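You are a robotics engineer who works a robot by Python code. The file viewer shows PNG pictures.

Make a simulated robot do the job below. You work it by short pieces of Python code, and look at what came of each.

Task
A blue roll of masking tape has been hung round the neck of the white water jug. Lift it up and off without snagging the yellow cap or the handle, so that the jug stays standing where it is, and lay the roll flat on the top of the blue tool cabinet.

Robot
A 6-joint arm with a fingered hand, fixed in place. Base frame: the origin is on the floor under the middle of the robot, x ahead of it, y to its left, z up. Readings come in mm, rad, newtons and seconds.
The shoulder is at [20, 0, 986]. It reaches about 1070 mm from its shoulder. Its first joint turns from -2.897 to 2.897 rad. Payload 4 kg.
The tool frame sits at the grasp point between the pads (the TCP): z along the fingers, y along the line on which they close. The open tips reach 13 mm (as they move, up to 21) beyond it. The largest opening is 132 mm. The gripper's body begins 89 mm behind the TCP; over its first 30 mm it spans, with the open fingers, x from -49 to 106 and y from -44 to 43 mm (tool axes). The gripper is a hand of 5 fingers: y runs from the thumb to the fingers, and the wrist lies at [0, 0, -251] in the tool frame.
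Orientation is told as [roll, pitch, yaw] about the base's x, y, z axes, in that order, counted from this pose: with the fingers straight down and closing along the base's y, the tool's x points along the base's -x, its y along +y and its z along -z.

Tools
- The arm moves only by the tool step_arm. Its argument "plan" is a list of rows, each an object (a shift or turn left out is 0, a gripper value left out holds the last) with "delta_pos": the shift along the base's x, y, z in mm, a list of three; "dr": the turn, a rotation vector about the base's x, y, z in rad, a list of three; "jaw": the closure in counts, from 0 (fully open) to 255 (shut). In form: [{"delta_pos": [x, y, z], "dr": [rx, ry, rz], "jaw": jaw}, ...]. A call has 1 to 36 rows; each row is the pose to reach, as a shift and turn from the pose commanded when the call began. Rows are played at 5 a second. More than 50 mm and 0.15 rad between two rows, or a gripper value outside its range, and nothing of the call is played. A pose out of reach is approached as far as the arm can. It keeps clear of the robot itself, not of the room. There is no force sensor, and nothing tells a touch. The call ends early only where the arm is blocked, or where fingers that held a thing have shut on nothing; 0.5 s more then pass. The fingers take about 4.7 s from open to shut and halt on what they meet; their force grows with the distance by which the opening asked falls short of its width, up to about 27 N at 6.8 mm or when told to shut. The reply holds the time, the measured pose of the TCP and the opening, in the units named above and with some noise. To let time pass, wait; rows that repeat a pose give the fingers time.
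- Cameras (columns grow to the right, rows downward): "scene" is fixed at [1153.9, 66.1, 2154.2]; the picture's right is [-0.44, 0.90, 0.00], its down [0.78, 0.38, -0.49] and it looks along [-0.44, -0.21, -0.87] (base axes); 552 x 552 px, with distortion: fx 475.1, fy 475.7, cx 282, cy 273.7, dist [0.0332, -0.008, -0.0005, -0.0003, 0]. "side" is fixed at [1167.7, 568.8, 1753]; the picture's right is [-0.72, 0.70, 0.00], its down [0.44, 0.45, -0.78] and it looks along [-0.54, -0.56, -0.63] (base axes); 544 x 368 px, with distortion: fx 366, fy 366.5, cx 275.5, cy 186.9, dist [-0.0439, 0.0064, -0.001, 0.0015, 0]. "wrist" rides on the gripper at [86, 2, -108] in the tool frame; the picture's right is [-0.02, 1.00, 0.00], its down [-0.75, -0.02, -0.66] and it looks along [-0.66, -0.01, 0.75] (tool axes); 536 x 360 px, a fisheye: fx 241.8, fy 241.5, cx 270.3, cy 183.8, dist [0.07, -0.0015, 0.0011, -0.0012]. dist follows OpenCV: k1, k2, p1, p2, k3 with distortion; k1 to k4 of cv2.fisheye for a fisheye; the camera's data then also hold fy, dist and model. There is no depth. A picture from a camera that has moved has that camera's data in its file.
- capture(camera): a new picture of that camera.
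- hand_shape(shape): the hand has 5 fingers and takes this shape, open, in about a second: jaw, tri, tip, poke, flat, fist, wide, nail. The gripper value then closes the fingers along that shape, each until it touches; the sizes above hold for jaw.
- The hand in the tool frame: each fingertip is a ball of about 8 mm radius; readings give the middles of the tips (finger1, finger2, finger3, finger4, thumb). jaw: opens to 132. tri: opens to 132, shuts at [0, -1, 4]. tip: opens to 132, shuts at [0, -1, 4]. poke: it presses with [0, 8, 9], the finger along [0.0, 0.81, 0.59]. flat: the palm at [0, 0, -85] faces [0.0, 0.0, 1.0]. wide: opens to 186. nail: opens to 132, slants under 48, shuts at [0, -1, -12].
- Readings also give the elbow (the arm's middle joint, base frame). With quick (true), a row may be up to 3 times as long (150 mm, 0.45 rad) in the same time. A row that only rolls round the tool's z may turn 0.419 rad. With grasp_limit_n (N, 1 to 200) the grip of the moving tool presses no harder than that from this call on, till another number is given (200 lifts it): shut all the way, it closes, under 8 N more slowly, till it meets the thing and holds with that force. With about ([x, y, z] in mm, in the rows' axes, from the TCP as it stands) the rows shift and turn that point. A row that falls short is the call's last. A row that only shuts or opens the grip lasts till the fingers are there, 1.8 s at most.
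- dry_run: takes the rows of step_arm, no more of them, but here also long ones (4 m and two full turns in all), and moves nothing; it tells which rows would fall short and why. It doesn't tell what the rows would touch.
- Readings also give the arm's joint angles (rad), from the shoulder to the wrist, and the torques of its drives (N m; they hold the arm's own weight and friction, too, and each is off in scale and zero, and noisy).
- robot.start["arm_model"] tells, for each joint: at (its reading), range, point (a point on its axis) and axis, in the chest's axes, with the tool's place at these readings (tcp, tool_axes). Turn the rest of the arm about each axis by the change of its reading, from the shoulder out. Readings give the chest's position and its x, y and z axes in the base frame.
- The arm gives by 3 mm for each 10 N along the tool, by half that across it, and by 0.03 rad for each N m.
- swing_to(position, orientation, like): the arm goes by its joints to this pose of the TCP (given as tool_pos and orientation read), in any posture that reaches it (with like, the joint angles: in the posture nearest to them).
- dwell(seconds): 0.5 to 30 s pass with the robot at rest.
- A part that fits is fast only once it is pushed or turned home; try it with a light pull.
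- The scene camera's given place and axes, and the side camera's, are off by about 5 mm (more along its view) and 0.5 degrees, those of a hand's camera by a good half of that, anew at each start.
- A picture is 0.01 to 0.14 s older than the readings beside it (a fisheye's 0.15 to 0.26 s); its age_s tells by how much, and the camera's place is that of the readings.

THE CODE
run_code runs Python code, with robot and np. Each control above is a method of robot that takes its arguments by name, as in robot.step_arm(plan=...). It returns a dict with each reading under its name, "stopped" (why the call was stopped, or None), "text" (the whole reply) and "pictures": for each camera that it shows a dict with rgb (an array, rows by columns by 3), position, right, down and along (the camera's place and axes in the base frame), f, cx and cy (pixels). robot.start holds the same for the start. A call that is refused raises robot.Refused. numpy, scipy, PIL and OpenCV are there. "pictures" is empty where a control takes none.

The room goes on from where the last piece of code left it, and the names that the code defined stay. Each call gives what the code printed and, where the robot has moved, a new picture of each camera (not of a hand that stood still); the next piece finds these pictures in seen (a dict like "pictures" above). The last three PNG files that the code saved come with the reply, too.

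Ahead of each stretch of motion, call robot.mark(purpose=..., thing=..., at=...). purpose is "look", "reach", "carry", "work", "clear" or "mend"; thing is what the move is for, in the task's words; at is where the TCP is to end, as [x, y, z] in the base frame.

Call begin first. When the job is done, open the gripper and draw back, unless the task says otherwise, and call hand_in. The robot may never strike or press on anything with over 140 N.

Request:
begin()

```text
The code runs in /workdir/runs/start0.
time: 0.0
tool_pos: [363.9, 106.8, 1296.2]
orientation: [-0.001, -0.001, 0.0]
width: 131.7
shape: jaw
fingertips: [[34.6, 74.5, 5.1], [11.8, 73.9, 4.9], [-12.5, 74.3, 5.4], [-34.4, 74.0, 4.4], [0.0, -75.3, 2.4]]
joint angles: [-0.3, -0.054, 0.0, 1.44, -0.003, 1.756, -1.267]
joint torques: [0.05, -8.95, 0.57, -9.28, -0.01, -0.09, 0.14]
elbow: [34.9, 3.2, 1443.5]
chest position: [-0.8, -0.3, 985.0]
chest axes: [[1.0, 0.0, 0.0], [0.0, 1.0, 0.0], [0.0, 0.0, 1.0]]
at 0 s; pictures: scene, wrist, side
```

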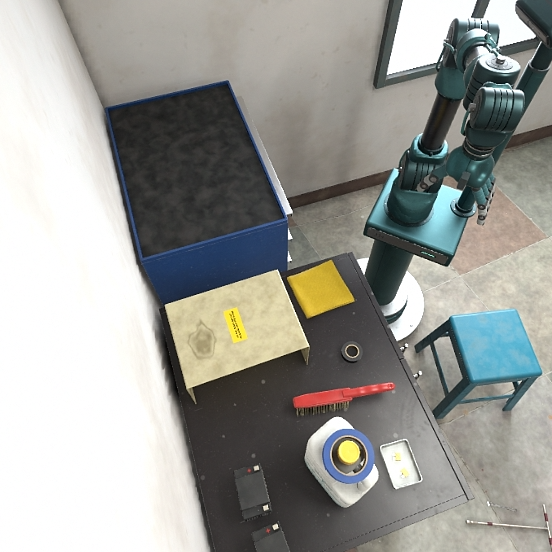

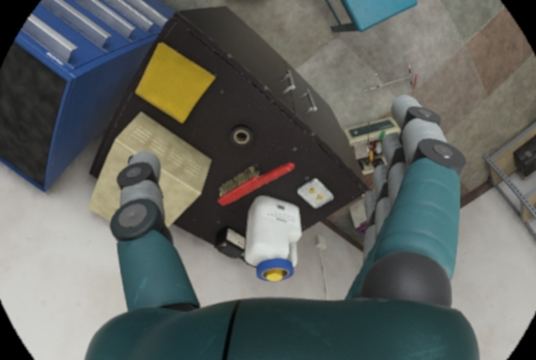

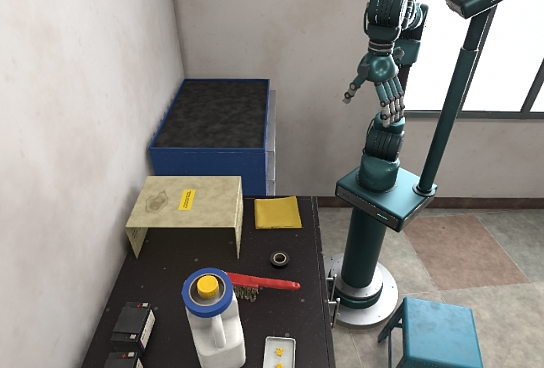

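```python
import cv2, json
from PIL import Image
S=robot.start
print({k:(v if k not in('pictures','text') else None) for k,v in S.items()})
P=S['pictures']
for k,p in P.items():
    print(k,{a:b for a,b in p.items() if a!='rgb'})
def crop(p,box,s,name):
    im=Image.fromarray(p['rgb']).crop(box)
    im=im.resize((im.width*s,im.height*s),Image.BICUBIC); im.save(name)
crop(P['scene'],(290,400,400,520),8,'a.png')
crop(P['side'],(165,255,265,368),8,'b.png')
crop(P['wrist'],(230,185,320,295),8,'c.png')
```

```text
{'stopped': None, 'text': None, 'time': 0.0, 'tool_pos': [363.9, 106.8, 1296.2], 'orientation': [-0.001, -0.001, 0.0], 'width': 131.7, 'shape': 'jaw', 'fingertips': [[34.6, 74.5, 5.1], [11.8, 73.9, 4.9], [-12.5, 74.3, 5.4], [-34.4, 74.0, 4.4], [0.0, -75.3, 2.4]], 'joint angles': [-0.3, -0.054, 0.0, 1.44, -0.003, 1.756, -1.267], 'joint torques': [0.05, -8.95, 0.57, -9.28, -0.01, -0.09, 0.14], 'elbow': [34.9, 3.2, 1443.5], 'chest position': [-0.8, -0.3, 985.0], 'chest axes': [[1.0, 0.0, 0.0], [0.0, 1.0, 0.0], [0.0, 0.0, 1.0]], 'pictures': None, 'arm_model': {'at': [-0.30055, -0.05393, 0.0, 1.43955, -0.00332, 1.7558, -1.26693], 'range': [[-2.86234, 2.86234], [-1.46608, 2.05949], [0.0, 0.0], [0.03491, 2.56563], [-1.46608, 1.46608], [-2.00713, 2.00713], [-3.00197, 3.00197]], 'point': [[20.0, 0.0, -176.1], [20.0, 0.0, 0.0], [13.0, -2.2, 136.2], [35.1, 4.7, 456.2], [284.5, 82.0, 546.2], [363.3, 106.7, 561.7], [363.3, 106.7, 491.7]], 'axis': [[0.0, 0.0, -1.0], [-0.2961, 0.9552, 0.0], [0.0, 0.0, 0.0], [-0.2961, 0.9552, 0.0], [0.1758, 0.0545, -0.9829], [-0.2991, 0.9542, -0.0006], [0.0003, -0.0005, -1.0]], 'slides': [False, False, False, False, False, False, False], 'tcp': [363.4, 106.6, 310.3], 'tool_axes': [[-1.0, 0.0, -0.0003], [0.0, 1.0, -0.0005], [0.0003, -0.0005, -1.0]]}}
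scene {'position': array([1153.9,   66.1, 2154.2]), 'right': array([-0.4351,  0.9004,  0.    ]), 'down': array([ 0.7828,  0.3782, -0.4941]), 'along': array([-0.4449, -0.215 , -0.8694]), 'f': 475.1, 'cx': 282.0, 'cy': 273.7, 'fy': 475.7, 'dist': array([ 0.0332, -0.008 , -0.0005, -0.0003,  0.    ]), 'model': 'radial', 'age_s': 0.045}
wrist {'position': array([ 277.4,  107.4, 1404.4]), 'right': array([ 1.960e-02,  9.998e-01, -9.000e-04]), 'down': array([ 0.7531, -0.0142,  0.6579]), 'along': array([ 0.6577, -0.0136, -0.7531]), 'f': 241.8, 'cx': 270.3, 'cy': 183.8, 'fy': 241.5, 'dist': array([ 0.07  , -0.0015,  0.0011, -0.0012]), 'model': 'fisheye', 'age_s': 0.215}
side {'position': array([1167.7,  568.8, 1753. ]), 'right': array([-0.7186,  0.6954,  0.    ]), 'down': array([ 0.4387,  0.4533, -0.7759]), 'along': array([-0.5396, -0.5576, -0.6309]), 'f': 366.0, 'cx': 275.5, 'cy': 186.9, 'fy': 366.5, 'dist': array([-0.0439,  0.0064, -0.001 ,  0.0015,  0.    ]), 'model': 'radial', 'age_s': 0.018}
at 0 s; pictures: a.png, b.png, c.png
```

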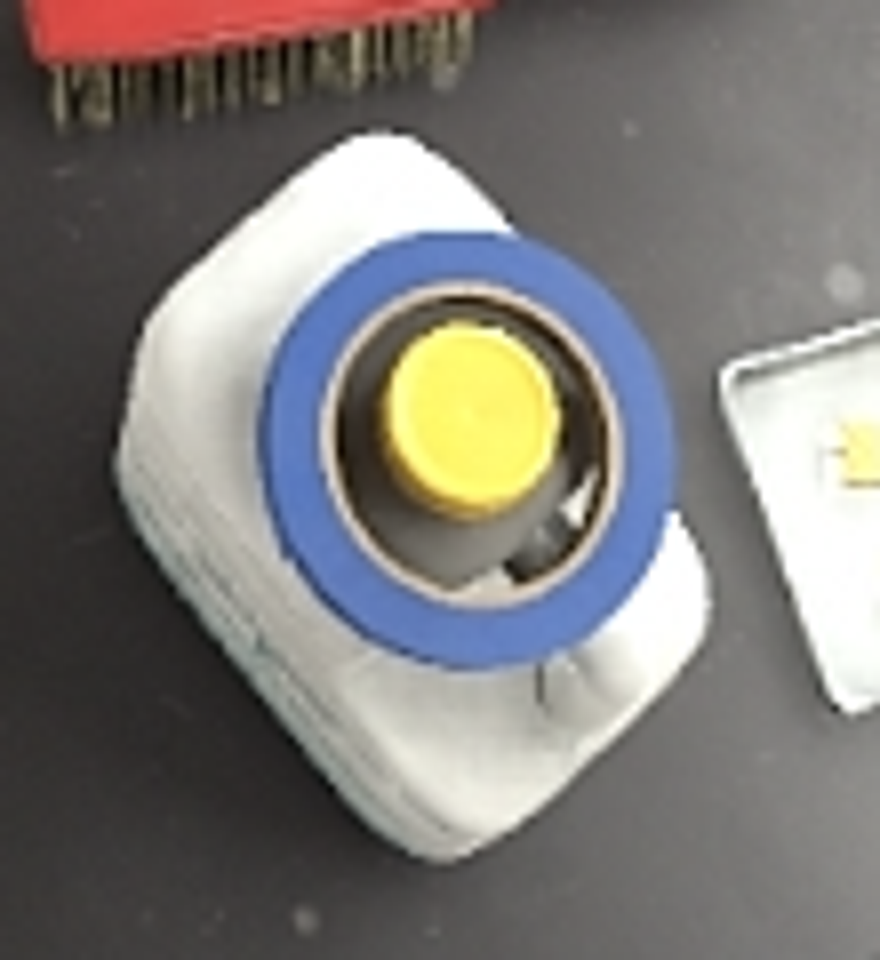

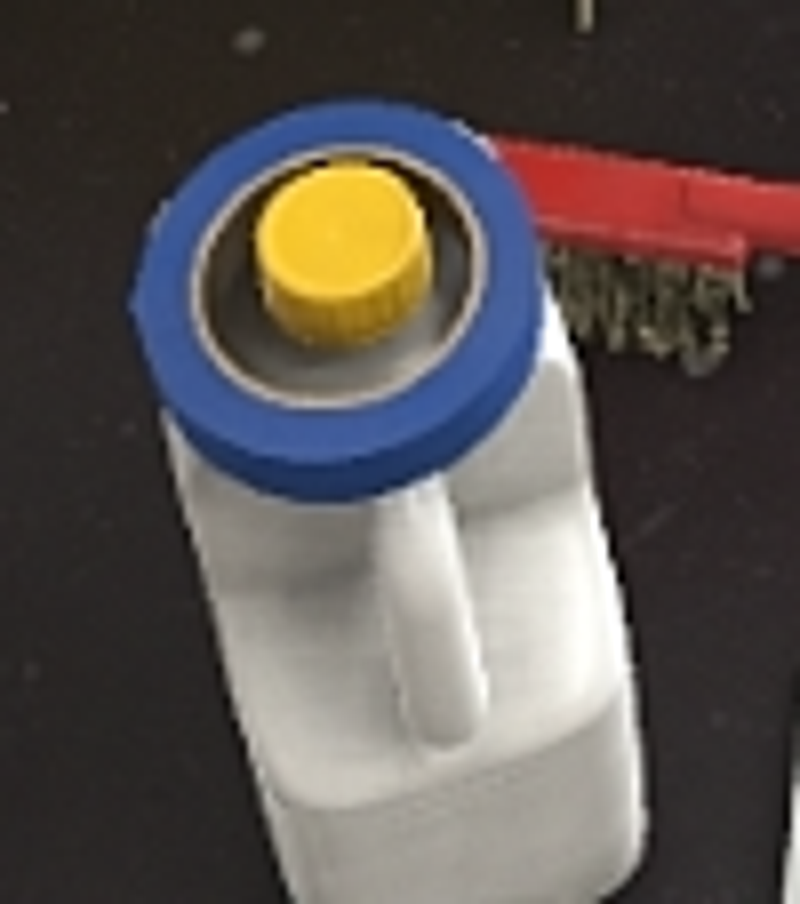

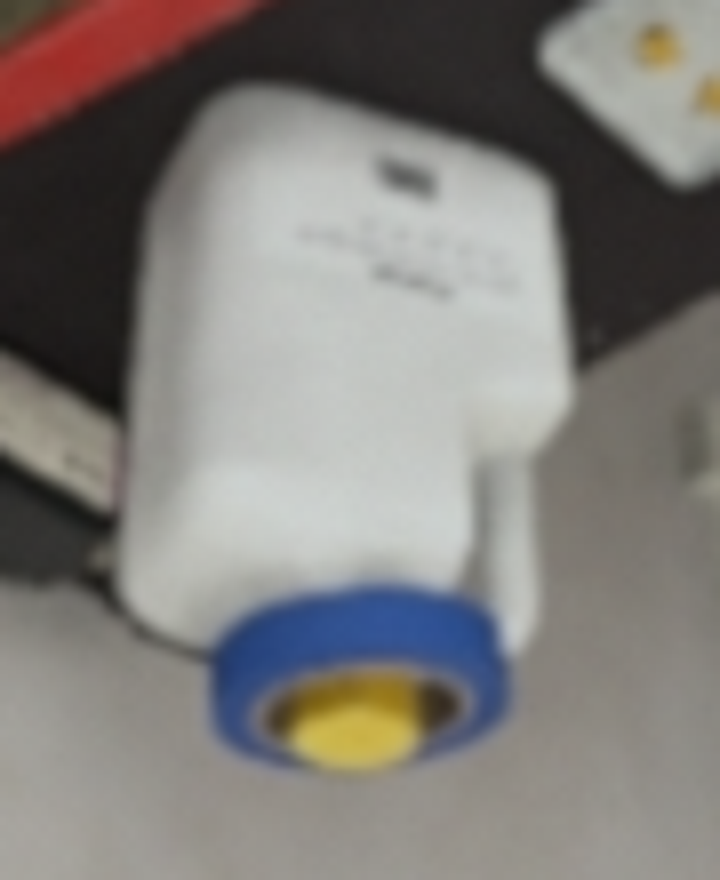

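```python
from scipy.optimize import least_squares
from scipy.spatial.transform import Rotation as Rot
def K(p): return np.array([[p['f'],0,p['cx']],[0,p['fy'],p['cy']],[0,0,1.]])
def Rm(p): return np.array([p['right'],p['down'],p['along']],float)
def ray(p,uv):
    uv=np.array(uv,float).reshape(-1,1,2)
    if p['model']=='fisheye': n=cv2.fisheye.undistortPoints(uv,K(p),np.array(p['dist'],float))
    else: n=cv2.undistortPoints(uv,K(p),np.array(p['dist'],float))
    n=n.reshape(-1,2); d=np.c_[n,np.ones(len(n))]@Rm(p)
    return d/np.linalg.norm(d,axis=1)[:,None]
def proj(p,X):
    X=np.array(X,float).reshape(-1,3)
    c=(X-p['position'])@Rm(p).T
    if p['model']=='fisheye':
        r=np.hypot(c[:,0],c[:,1]); th=np.arctan2(r,c[:,2]); k=p['dist']
        td=th*(1+k[0]*th**2+k[1]*th**4+k[2]*th**6+k[3]*th**8)
        return np.c_[p['f']*td*c[:,0]/r+p['cx'],p['fy']*td*c[:,1]/r+p['cy']]
    uv,_=cv2.projectPoints(c.reshape(-1,1,3),np.zeros(3),np.zeros(3),K(p),np.array(p['dist'],float))
    return uv.reshape(-1,2)
def tri(obs):
    A=np.zeros((3,3));b=np.zeros(3)
    for p,uv in obs:
        d=ray(p,uv)[0];M=np.eye(3)-np.outer(d,d);A+=M;b+=M@p['position']
    X=np.linalg.solve(A,b)
    return X,[np.round(proj(p,X)[0]-uv,1) for p,uv in obs]
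def onz(p,uv,z):
    d=ray(p,uv); return p['position']+d*((z-p['position'][2])/d[:,2])[:,None]
def c2(u,v,x0,y0,s): return np.array([x0+(u+.5)/s-.5,y0+(v+.5)/s-.5])
sc,si,wr=P['scene'],P['side'],P['wrist']
print('cap',tri([(sc,c2(472,413,290,400,8)),(si,c2(340,231,165,255,8))]))
print('cap',tri([(sc,c2(472,413,290,400,8)),(si,c2(340,231,165,255,8)),(wr,c2(355,738,230,185,8))]))
print('roll',tri([(sc,c2(472,444,290,400,8)),(si,c2(338,276,165,255,8))]))
print('roll',tri([(sc,c2(472,444,290,400,8)),(si,c2(338,276,165,255,8)),(wr,c2(362,710,230,185,8))]))
crop(sc,(90,60,310,320),4,'a.png')
crop(si,(130,60,300,210),6,'b.png')
crop(wr,(0,0,200,210),5,'c.png')
```

```text
cap (array([ 937.74278355,  117.58619323, 1088.80908894]), [array([-0.3,  0.5]), array([ 0.5, -0.3])])
cap (array([ 933.11980577,  110.37136372, 1072.60541147]), [array([-3.6, -1.9]), array([1.1, 1. ]), array([1.9, 0.8])])
roll (array([ 942.63065155,  121.04557488, 1076.62668537]), [array([-0.3,  0.5]), array([ 0.5, -0.3])])
roll (array([ 937.69515905,  113.36463682, 1058.76546367]), [array([-3.8, -2. ]), array([1.2, 1. ]), array([1.9, 0.8])])
at 0 s; pictures: a.png, b.png, c.png
```

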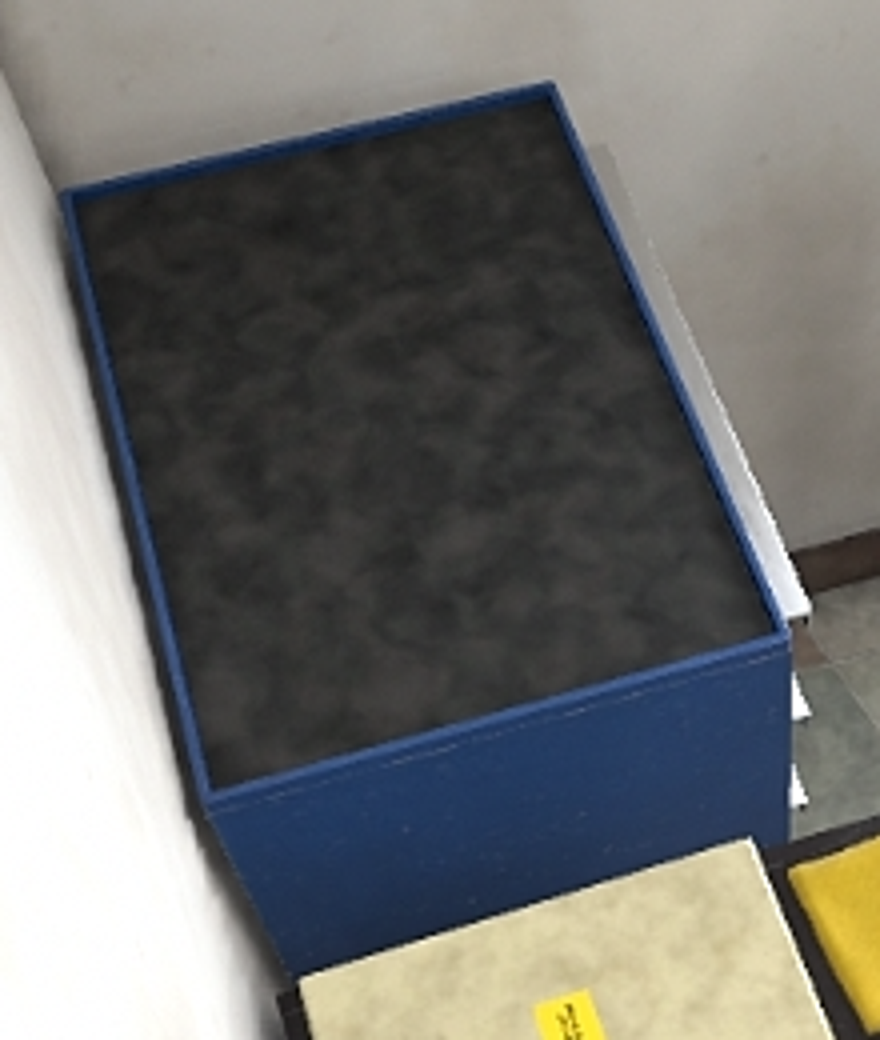

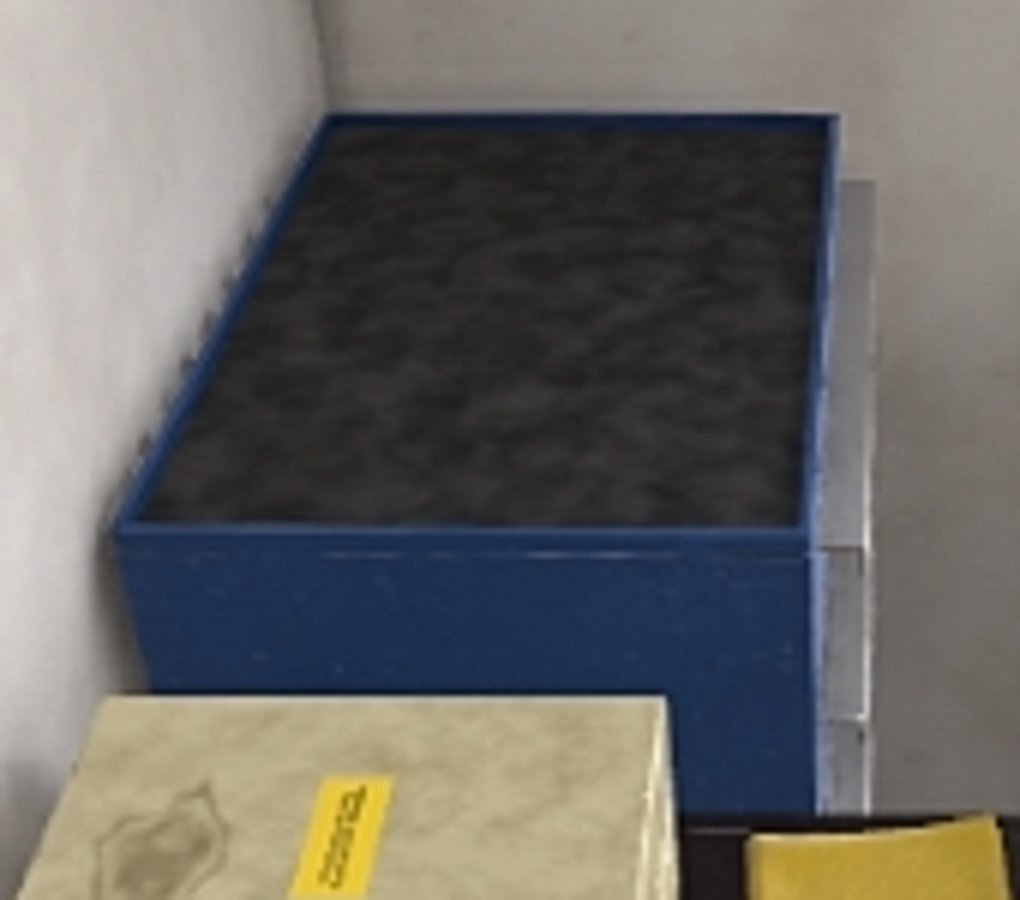

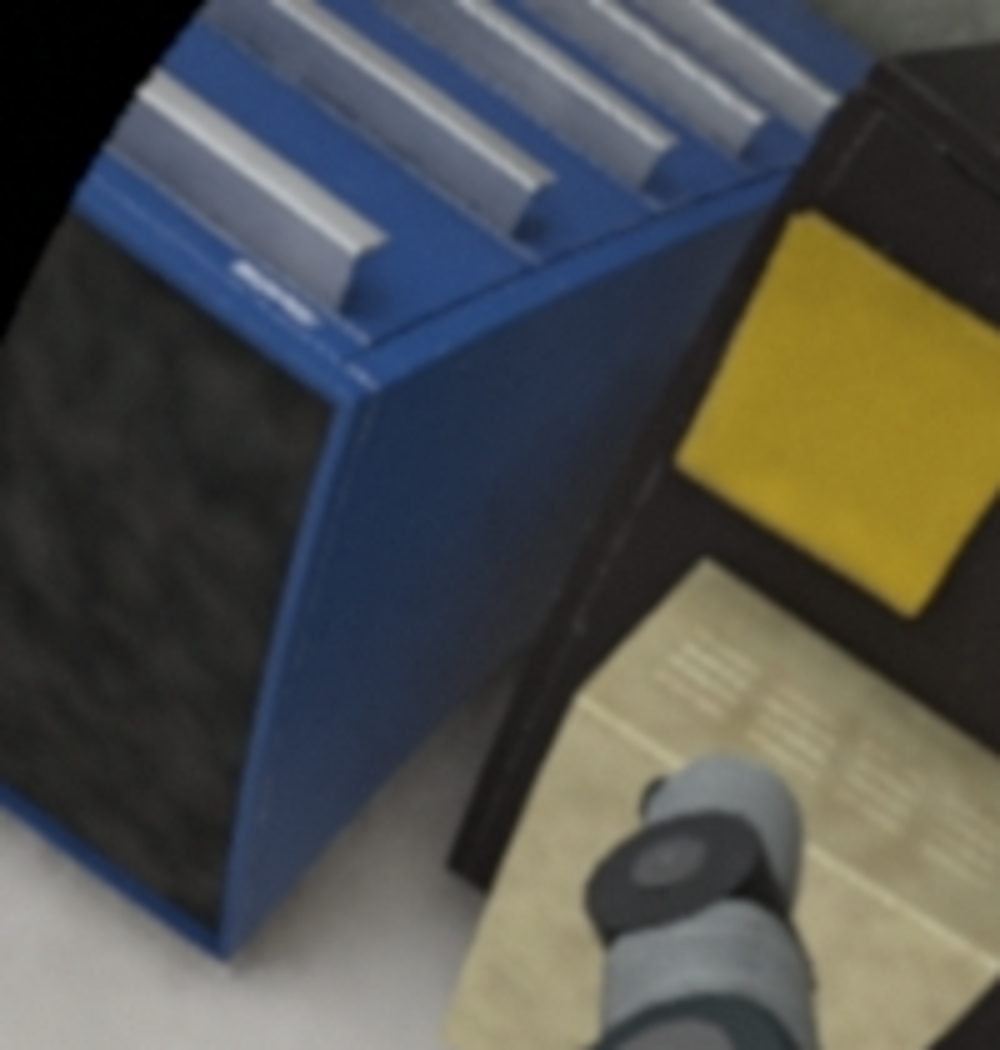

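```python
crop(sc,(150,240,430,430),4,'a.png')
crop(si,(110,160,340,310),5,'b.png')
crop(wr,(80,0,380,230),4,'c.png')
```

```text
at 0 s; pictures: a.png, b.png, c.png
```

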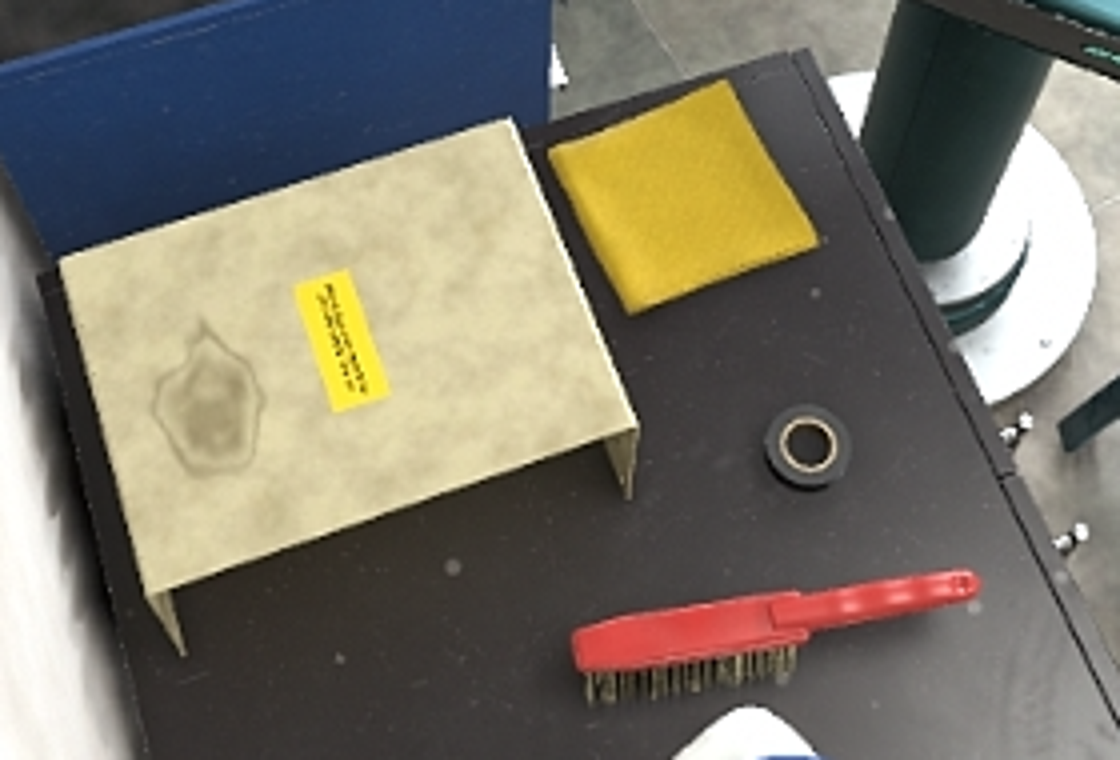

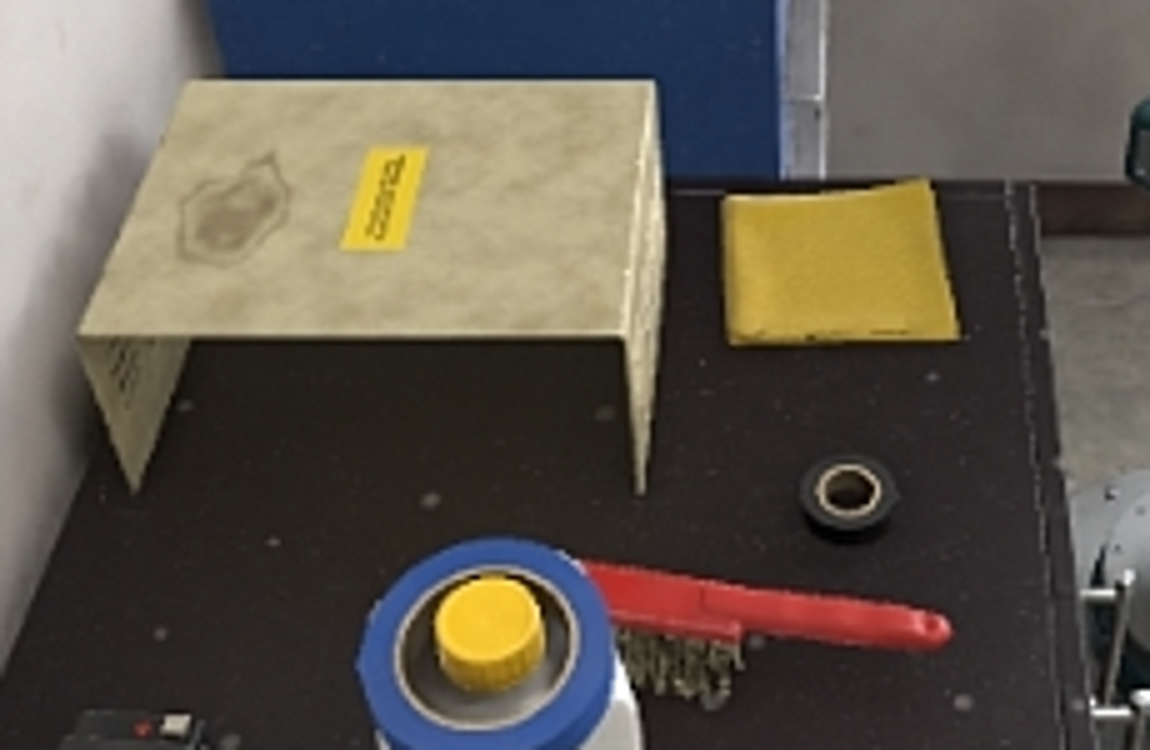

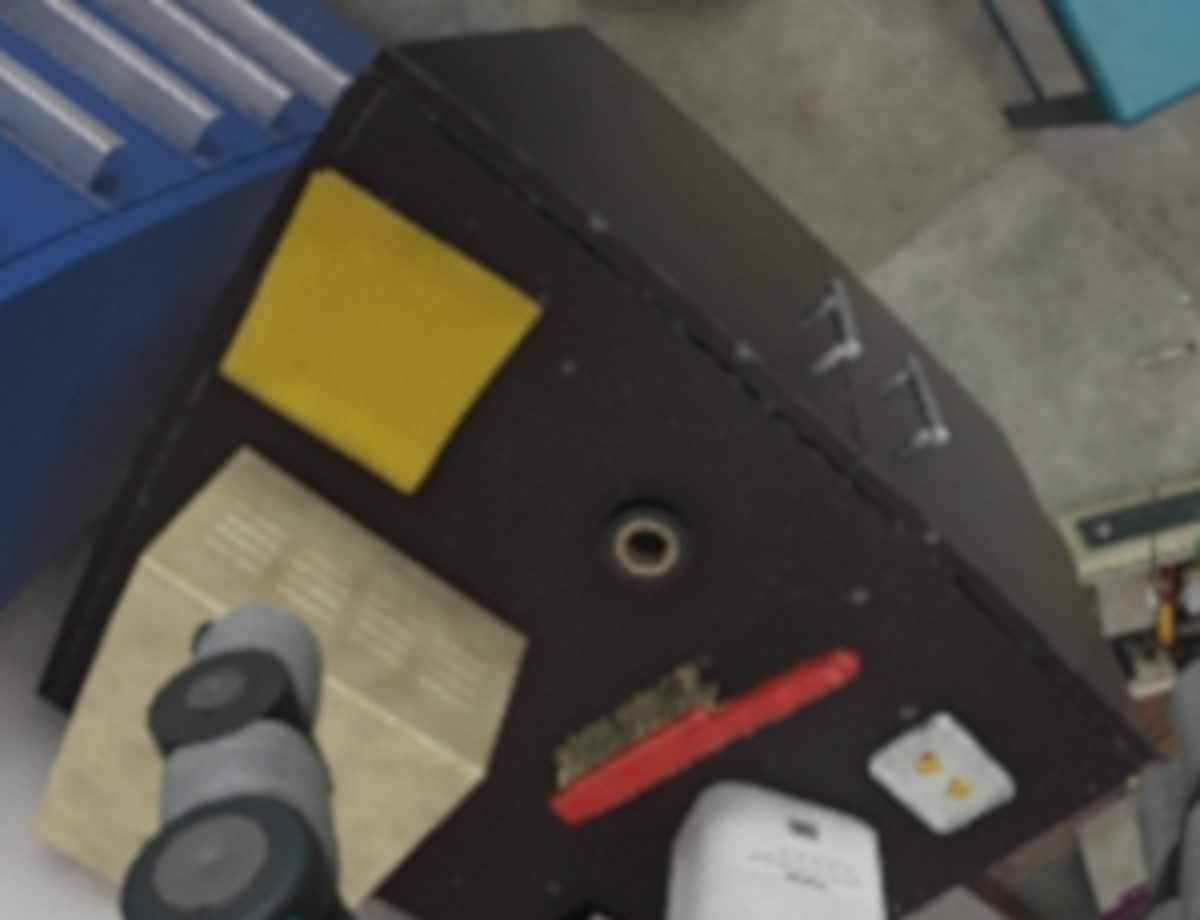

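```python
R0=np.diag([-1.,1,-1])
def toolR(o): return Rot.from_euler('xyz',o).as_matrix()@R0
def tips(r): return np.array(r['tool_pos'])+np.array(r['fingertips'])@toolR(r['orientation']).T
def cropm(p,box,s,name,pts=None,lines=None):
    im=Image.fromarray(p['rgb']).crop(box)
    im=np.array(im.resize((im.width*s,im.height*s),Image.BICUBIC))
    f=lambda uv:((uv-np.array(box[:2])+.5)*s-.5)
    if pts is not None:
        for uv in f(proj(p,pts)): cv2.circle(im,tuple(int(round(x)) for x in uv),3,(255,0,0),-1)
    for L in (lines or []):
        cv2.polylines(im,[np.round(f(proj(p,L))).astype(np.int32)],False,(255,0,0),1)
    Image.fromarray(im).save(name)
print(tips(S)); print(proj(sc,tips(S)),proj(si,tips(S)))
cropm(sc,(400,140,510,240),8,'a.png',tips(S))
cropm(si,(330,50,420,140),10,'b.png',tips(S))
cropm(wr,(100,70,480,250),3,'c.png',tips(S))
```

```text
[[ 329.3051918   181.29486275 1290.99090516]
 [ 352.1049798   180.69506305 1291.21430495]
 [ 376.40546805  181.09456285 1290.73820545]
 [ 398.3044568   180.795563   1291.76040444]
 [ 363.9023247    31.49763765 1293.87530235]]
[[484.3707114  196.78958996]
 [481.60293721 203.83184221]
 [478.94573421 211.8348764 ]
 [476.4495552  218.68400314]
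 [416.64606581 184.63467366]] [[401.87233376 116.59242692]
 [397.08054981 119.34481653]
 [392.12661469 122.75239298]
 [387.42058065 125.31017158]
 [348.30538204 101.16084333]]
at 0 s; pictures: a.png, b.png, c.png
```

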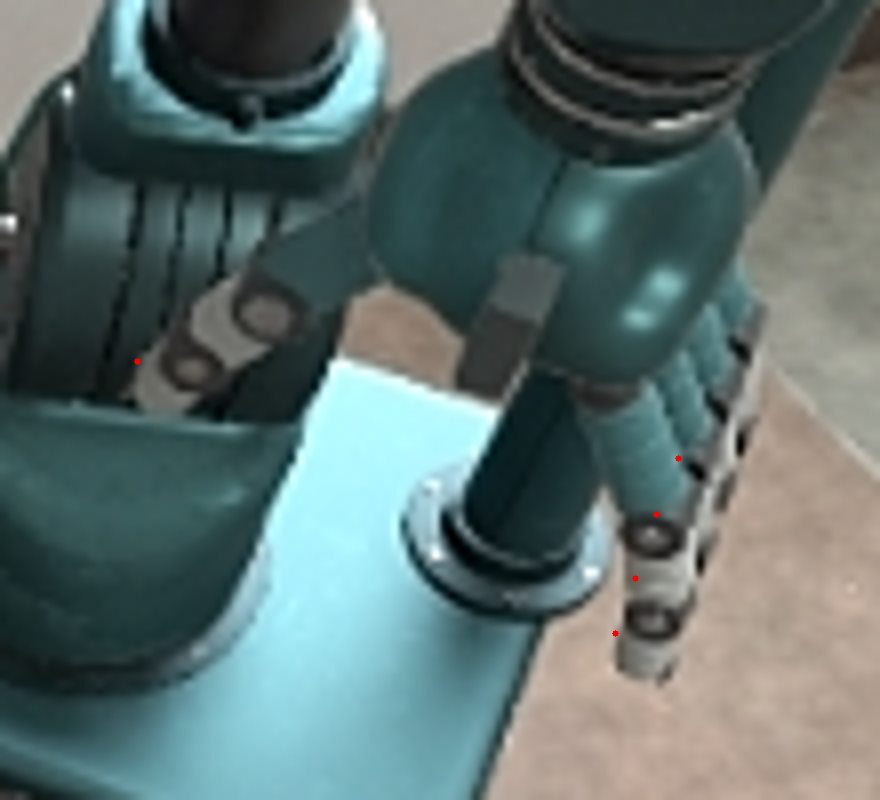

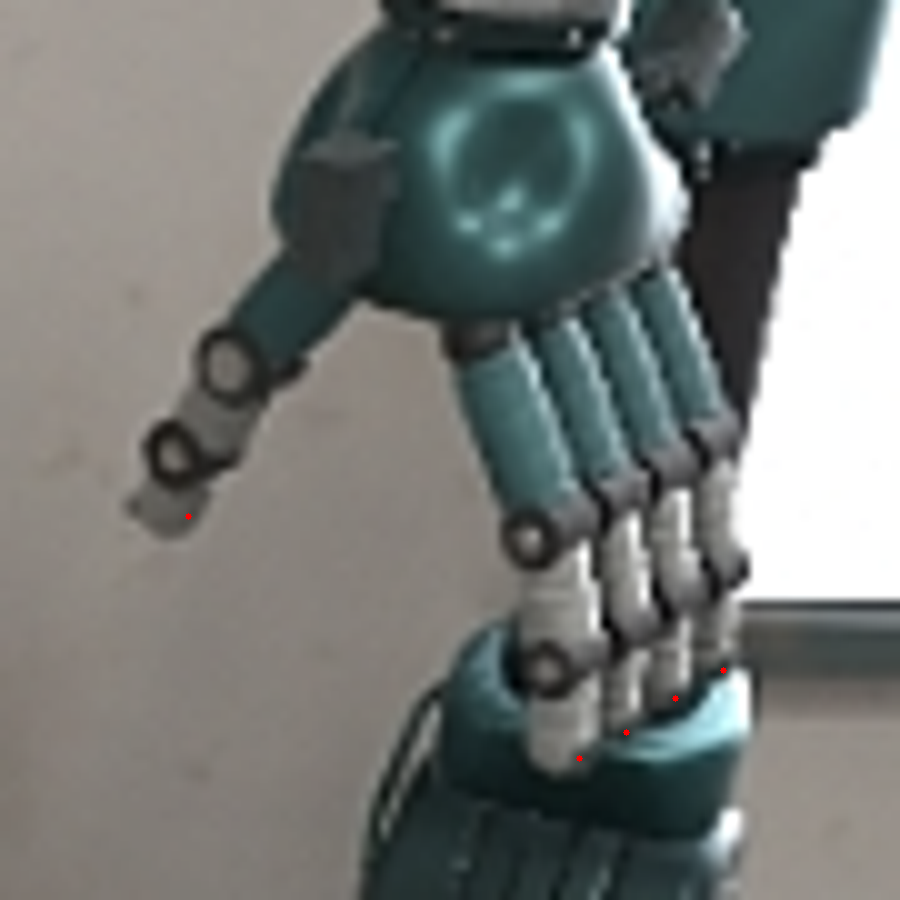

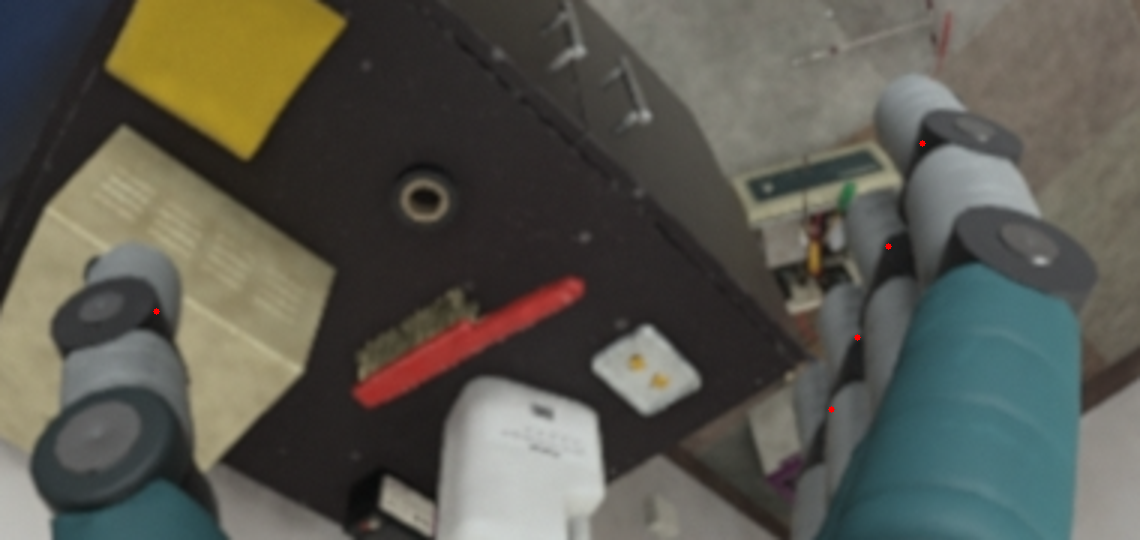

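```python
A=lambda u,v:c2(u,v,150,240,4); B=lambda u,v:c2(u,v,110,160,5); C=lambda u,v:c2(u,v,80,0,4)
A1=lambda u,v:c2(u,v,90,60,4); B1=lambda u,v:c2(u,v,130,60,6); C1=lambda u,v:c2(u,v,0,0,5)
L={
'cap':dict(sc=c2(472,413,290,400,8),si=c2(340,231,165,255,8),w0=c2(355,738,230,185,8)),
'roll':dict(sc=c2(472,444,290,400,8),si=c2(338,276,165,255,8),w0=c2(362,710,230,185,8)),
'cA':dict(sc=A1(62,192),si=B1(327,114)),
'cB':dict(sc=A1(554,81),si=B1(838,114)),
'cC':dict(sc=A1(789,637),si=B1(812,531),w0=C1(352,398)),
'cD':dict(sc=A1(207,803),si=B1(114,528),w0=C1(226,962)),
'k1':dict(sc=A(60,259),si=B(187,81),w0=C(34,832)),
'k2':dict(sc=A(511,117),si=B(654,81),w0=C(142,555)),
'k3':dict(sc=A(638,424),si=B(624,336),w0=C(486,775)),
'k4':dict(sc=A(147,595),si=B(79,335)),
'k5':dict(sc=A(630,500),si=B(641,496),w0=C(528,640)),
'k6':dict(sc=A(185,657),si=B(135,494)),
'y1':dict(sc=A(819,244),si=B(960,338),w0=C(543,311)),
'y2':dict(sc=A(631,314),si=B(730,345),w0=C(410,495)),
'tape':dict(sc=A(808,443),si=B(848,488),w0=C(646,547)),
'spot1':dict(sc=A(815,293),si=B(932,377),w0=C(568,368)),
'spot2':dict(sc=A(975,607),si=B(963,703),w0=C(860,596)),
'spot3':dict(sc=A(453,567),si=B(431,499),w0=C(553,887)),
'spot4':dict(sc=A(340,659),si=B(273,542)),
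'hole':dict(sc=A(960,582),si=B(930,624)),
}
T0=tips(S)
known=[('sc',T0[3],c2(645,655,400,140,8),1.0),('sc',T0[4],c2(162,388,400,140,8),1.0),
       ('si',T0[3],c2(560,745,330,50,10),1.0),('si',T0[4],c2(172,505,330,50,10),1.0),
       ('w0',T0[4],c2(137,285,100,70,3),4),('w0',T0[0],c2(918,115,100,70,3),4)]
cams={'sc':sc,'si':si,'w0':wr}
def adj(p,x):
    q=dict(p); R=Rm(p)
    q['position']=p['position']+x[:3]@R
    R2=Rot.from_rotvec(x[3:6]).as_matrix().T@R
    q['right'],q['down'],q['along']=R2
    return q
def bundle(L,known,cams,level=(),verbose=True):
    names=list(L)
    X0=np.array([tri([(cams[c],uv) for c,uv in L[n].items()])[0] for n in names])
    def cs(x): return {c:adj(p,x[0:6] if c.startswith('sc') else x[6:12] if c.startswith('si') else x[12:18]) for c,p in cams.items()}
    def res(x):
        cc=cs(x); X=x[18:].reshape(-1,3); r=[]
        sg=np.array([4,4,7,.006,.006,.006]*2+[2.5,2.5,4,.004,.004,.004])
        r+=list(x[:18]/sg)
        for n,Xi in zip(names,X):
            for c,uv in L[n].items(): r+=list((proj(cc[c],Xi)[0]-uv)/0.4)
        for c,Xi,uv,s in known: r+=list((proj(cc[c],Xi)[0]-uv)/s)
        for g in level:
            z=np.array([X[names.index(n),2] for n in g]); r+=list((z-z.mean())/1.0)
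        return np.array(r)
    s=least_squares(res,np.r_[np.zeros(18),X0.ravel()],x_scale=np.r_[[1,1,1,.001,.001,.001]*3,np.ones(X0.size)],loss='soft_l1',f_scale=2)
    cc=cs(s.x); X=dict(zip(names,s.x[18:].reshape(-1,3)))
    sd=np.sqrt(np.diag(np.linalg.inv(s.jac.T@s.jac)))
    if verbose:
        print(np.round(s.x[:18].reshape(3,6),4))
        for i,n in enumerate(names): print(n,np.round(X[n],1),np.round(sd[18+3*i:21+3*i],1),[np.round(proj(cc[c],X[n])[0]-uv,1).tolist() for c,uv in L[n].items()])
        for c,Xi,uv,_ in known: print(c,np.round(proj(cc[c],Xi)[0]-uv,1))
    return cc,X,s.x[:18]
np.set_printoptions(suppress=True,linewidth=150)
level=[['cA','cB','cC','cD'],['k1','k2','k3','k4'],['spot1','spot2','spot3','spot4','k5','k6']]
cc,X,cx=bundle(L,known,cams,level)
```

```text
[[-1.5828 -1.9417 -1.7988  0.0037 -0.0059 -0.0025]
 [-1.0946  0.1566  3.9354 -0.0022  0.0063  0.0007]
 [ 2.5018  3.5567  2.2609  0.0015  0.0025 -0.0022]]
cap [ 930.6  110.2 1072.7] [2.6 1.9 2.6] [[-0.0, -0.1], [-0.1, -0.0], [0.2, -0.1]]
roll [ 935.2  113.4 1059. ] [2.7 1.9 2.7] [[-0.2, -0.1], [0.0, 0.1], [0.3, 0.1]]
cA [  209.4 -1105.2   970.8] [4.8 7.2 3.3] [[-0.0, 0.1], [0.0, -0.1]]
cB [-113.1 -784.8  971. ] [5.  5.5 3.3] [[-0.1, 0.0], [0.2, 0.0]]
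cC [ 362.9 -310.8  970.8] [2.2 2.8 3. ] [[0.1, -0.3], [-0.1, 0.4], [-0.1, 0.1]]
cD [ 684.  -628.7  971. ] [2.9 4.4 3.2] [[-0.2, -0.4], [0.3, 0.4], [0.3, 0.2]]
k1 [ 769.9 -496.2  952.6] [2.9 3.7 3. ] [[0.1, 0.1], [-0.0, 0.2], [-0.3, 0.1]]
k2 [ 526.8 -263.3  952.3] [2.1 2.6 2.9] [[-0.1, -0.1], [0.1, -0.1], [0.1, 0.1]]
k3 [705.1 -79.6 953.1] [2.2 2.  2.8] [[-0.1, 0.4], [0.2, 0.0], [-0.2, -0.2]]
k4 [ 946.4 -314.5  952.4] [3.1 3.2 3. ] [[0.2, -0.1], [-0.3, -0.1]]
k5 [704.7 -78.7 804. ] [2.4 2.3 3.5] [[0.0, -0.1], [0.2, -0.1], [-0.0, 0.4]]
k6 [ 947.4 -313.5  804.6] [3.3 3.5 3.6] [[0.1, 0.0], [-0.1, -0.1]]
y1 [448.7 -30.3 806.1] [2.  2.  3.8] [[0.3, 0.1], [-0.3, -0.1], [-0.1, -0.1]]
y2 [ 571.2 -140.3  809. ] [2.2 2.4 3.9] [[-0.4, 0.1], [-0.1, -0.8], [0.7, -0.2]]
tape [613.7  23.3 823. ] [2.1 1.9 3.5] [[-0.0, -0.0], [0.2, 0.1], [-0.1, 0.1]]
spot1 [488.8 -18.6 804.4] [2.  1.9 3.5] [[-0.1, -0.1], [0.1, -0.2], [0.1, 0.1]]
spot2 [668.8 175.6 804.3] [2.2 1.9 3.5] [[-0.2, -0.0], [0.1, -0.2], [0.2, 0.1]]
spot3 [ 809.4 -170.4  806.5] [2.9 2.9 3.7] [[0.4, 0.8], [-0.2, 0.4], [-27.1, -35.2]]
spot4 [ 901.3 -214.4  804.7] [3.  3.  3.6] [[-0.1, 0.1], [0.1, -0.1]]
hole [681.1 155.6 873.2] [2.6 1.9 4.4] [[0.1, -0.1], [-0.2, 0.1]]
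sc [-0.   0.4]
sc [ 0.5 -0.4]
si [0.3 0.1]
si [-0.2 -0.1]
w0 [0.5 3. ]
w0 [-1.4  2.1]
at 0 s; pictures: none, as the robot has not moved
```

```python
del L['spot3']['w0']
cc,X,cx=bundle(L,known,cams,level,verbose=False)
print({k:np.round(X[k],1) for k in ['cap','roll','cA','cB','cC','cD']})
from scipy.ndimage import map_coordinates
def circ(c,n,r,N=72):
    n=np.array(n,float);n/=np.linalg.norm(n); a=np.cross(n,[0,1,0]);a/=np.linalg.norm(a);b=np.cross(n,a)
    t=np.linspace(0,2*np.pi,N+1); return np.array(c)+r*(np.outer(np.cos(t),a)+np.outer(np.sin(t),b))
def blue(p):
    im=p['rgb'].astype(float); return im[...,2]-im[...,0]
def inner_edge(p,c0,r0,r1):
    # bright cardboard ring: peak of red channel
    im=p['rgb'].astype(float); g=im[...,0]*0.5+im[...,1]*0.5
    out=[]
    for t in np.linspace(0,2*np.pi,48,endpoint=False):
        Xs=np.array([c0+r*np.array([np.cos(t),np.sin(t),0]) for r in np.linspace(r0,r1,60)])
        uv=proj(p,Xs); v=map_coordinates(g,[uv[:,1],uv[:,0]],order=3)
        i=v.argmax()
        if 3<i<56: out.append(uv[i])
    return np.array(out)
E={c:inner_edge(cc[c],X['roll'],34,45) for c in ['sc','si']}
def resid(x,E):
    n=np.array([x[3],x[4],1.]);n/=np.linalg.norm(n); r=[]
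    for c,uv in E.items():
        d=ray(cc[c],uv); o=cc[c]['position']; Q=o+d*(((x[:3]-o)@n)/(d@n))[:,None]
        r+=list(np.linalg.norm(Q-x[:3],axis=1)-x[5])
    return np.array(r)
s=least_squares(resid,np.r_[X['roll'],0,0,38],args=(E,),loss='soft_l1',f_scale=.4)
print({c:len(e) for c,e in E.items()},s.x,np.std(s.fun))
rc=s.x[:3]; rn=np.array([s.x[3],s.x[4],1]);rn/=np.linalg.norm(rn)
def model(ro,h,rc=rc,rn=rn): return [circ(rc,rn,s.x[5]),circ(rc,rn,ro),circ(rc-h*rn,rn,ro),circ(X['cap'],[0,0,1],24)]
M=model(60,24)
cropm(cc['sc'],(290,400,400,520),8,'a.png',None,M)
cropm(cc['si'],(165,255,265,368),8,'b.png',None,M)
cropm(cc['w0'],(230,185,320,295),8,'c.png',None,M)
```

```text
{'cap': array([ 931. ,  109.9, 1073.7]), 'roll': array([ 935.7,  113. , 1060. ]), 'cA': array([  208.4, -1105.3,   972.2]), 'cB': array([-113.1, -784.1,  972.4]), 'cC': array([ 363.3, -310.5,  972.2]), 'cD': array([ 684. , -628.5,  972.5])}
{'sc': 48, 'si': 44} [ 935.31263509  112.71363007 1060.7645682     0.04760314    0.05647247   39.29930264] 1.6290257480878536
at 0 s; pictures: a.png, b.png, c.png
```

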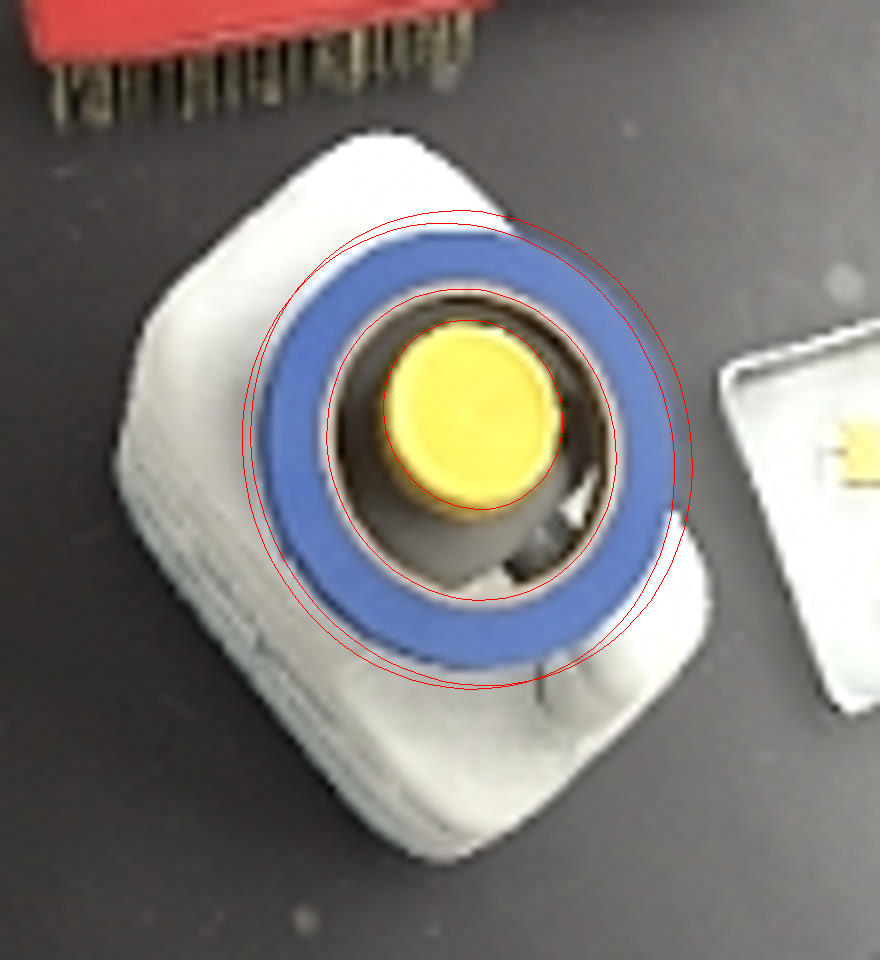

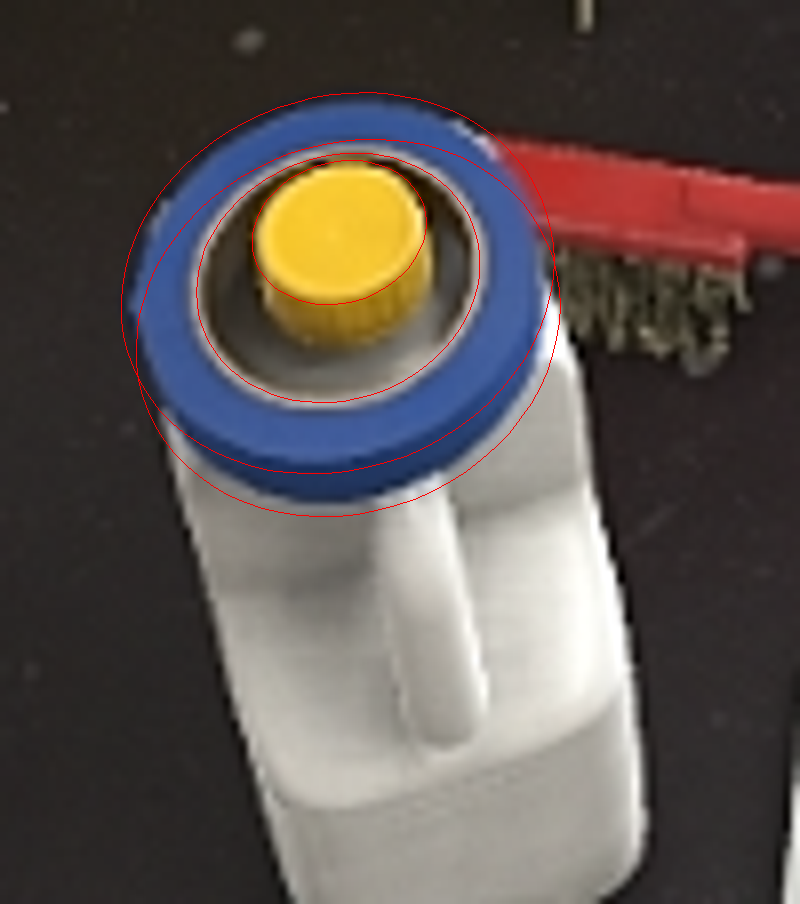

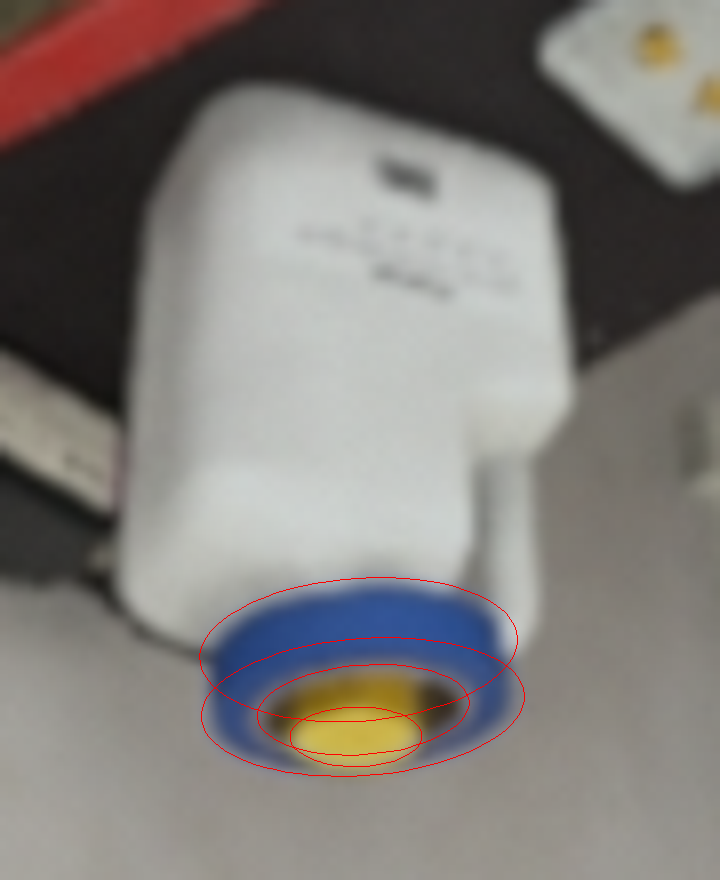

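```python
from scipy.spatial import ConvexHull
def sil_pts(p,c,n,ro,h,N=60,span=3.0):
    uv=np.r_[proj(p,circ(c,n,ro,N)[:-1]),proj(p,circ(c-h*n,n,ro,N)[:-1])]
    H=uv[ConvexHull(uv).vertices]; m=H.mean(0); b=blue(p); out=[]
    for q in H:
        d=(q-m)/np.linalg.norm(q-m); t=np.linspace(-span,span,61); pts=q+np.outer(t,d)
        v=map_coordinates(b,[pts[:,1],pts[:,0]],order=1)
        if v[0]<35 or abs(v[-1])>15: continue
        th=(v[0]+v[-1])/2; i=np.argmax(v<th); out.append(pts[i])
    return np.array(out)
def sil_res(p,pts,c,n,ro,h):
    uv=np.r_[proj(p,circ(c,n,ro,120)[:-1]),proj(p,circ(c-h*n,n,ro,120)[:-1])]
    eq=ConvexHull(uv).equations
    return (pts@eq[:,:2].T+eq[:,2]).max(1)
SP={c:sil_pts(cc[c],rc,rn,56,24) for c in cc}
def r2(x):
    n=np.array([x[3],x[4],1.]);n/=np.linalg.norm(n)
    return np.r_[resid(x,E)/2.2,np.concatenate([sil_res(cc[c],SP[c],x[:3],n,x[6],x[7]) for c in SP])]
s2=least_squares(r2,np.r_[s.x,56,24],loss='soft_l1',f_scale=.3)
print({c:len(v) for c,v in SP.items()},np.round(s2.x,3))
print('handle foot',tri([(cc['sc'],c2(575,712,290,400,8)),(cc['si'],c2(447,735,165,255,8))]))
print('handle top',tri([(cc['w0'],c2(520,640,230,185,8)),(cc['si'],c2(415,520,165,255,8))]))
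print('mat B',tri([(cc['sc'],A1(549,98)),(cc['si'],B1(826,131))]))
print('mat A',tri([(cc['sc'],A1(76,208)),(cc['si'],B1(332,129))]))
Rt=toolR(S['orientation'])
for nm,a,b in [('th1',(268,312),(228,367)),('th2',(190,368),(172,455)),('f1',(655,535),(530,540)),('f2',(655,622),(545,668))]:
    Q,e=tri([(cc['sc'],c2(*a,400,140,8)),(cc['si'],c2(*b,330,50,10))]); print(nm,np.round((Q-S['tool_pos'])@Rt,1),e)
def Rtool(az,th,flip=True):
    return (Rot.from_euler('z',az)*Rot.from_euler('y',-th)*Rot.from_euler('z',np.pi if flip else 0)).as_matrix()@R0
az=np.arctan2(113,915)
for thd in (38,41,44,47,50):
    for z in (1052,1112):
        Rg=Rtool(az,np.radians(thd)); pos=np.array([938,113,z])
        w=pos-251*Rg[:,2]
        print(thd,z,round(np.linalg.norm(w-[20,0,986]),1))
Rg=Rtool(az,np.radians(47))
r=robot.dry_run(plan=[dict(delta_pos=(np.array([938,113,1112])-S['tool_pos']).tolist(),dr=Rot.from_matrix(Rg@Rt.T).as_rotvec().tolist())])
print(r['text'],Rot.from_matrix(Rg@Rt.T).as_rotvec())
```

```text
{'sc': 62, 'si': 52, 'w0': 42} [ 935.524  112.904 1061.694    0.077    0.07    39.163   55.468   24.799]
handle foot (array([963.08001264, 174.50539957, 921.86950093]), [array([ 0.2, -0.4]), array([-0.3,  0.2])])
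handle top (array([ 954.5697704 ,  171.27696269, 1022.40716451]), [array([-1. ,  0.6]), array([1.4, 1. ])])
mat B (array([ -99.85131089, -784.40759717,  961.51399992]), [array([-0.4,  0.4]), array([ 0.3, -0.2])])
mat A (array([  213.64158763, -1090.43842335,   963.71673587]), [array([-0.2,  0.2]), array([ 0.2, -0.1])])
th1 [ -9.9 -55.9 -47.8] [array([-0.2,  0.1]), array([ 0.1, -0.1])]
th2 [-10.  -70.  -17.7] [array([-0.1,  0.1]), array([ 0.1, -0. ])]
f1 [-42.7  58.6 -50.1] [array([-0.3,  0.2]), array([ 0.3, -0.2])]
f2 [-43.8  70.  -20. ] [array([-0.2,  0.2]), array([ 0.2, -0.1])]
38 1052 814.3
38 1112 835.7
41 1052 802.0
41 1112 823.1
44 1052 790.0
44 1112 810.8
47 1052 778.4
47 1112 798.7
50 1052 767.1
50 1112 787.0
would fall short: row 1 (row 1: joint 4 at its end (1 is at the shoulder); short by 450.0 mm and 2.269 rad; another posture of the arm reaches the last pose)
fingertips at the last pose, as now bent (base frame): [[974.0, 43.0, 1134.0], [958.0, 41.0, 1117.0], [942.0, 39.0, 1099.0], [926.0, 37.0, 1083.0], [930.0, 188.0, 1110.0]] [ 1.20904377  0.07298013 -2.77665354]
at 0 s; pictures: scene, wrist, side
```

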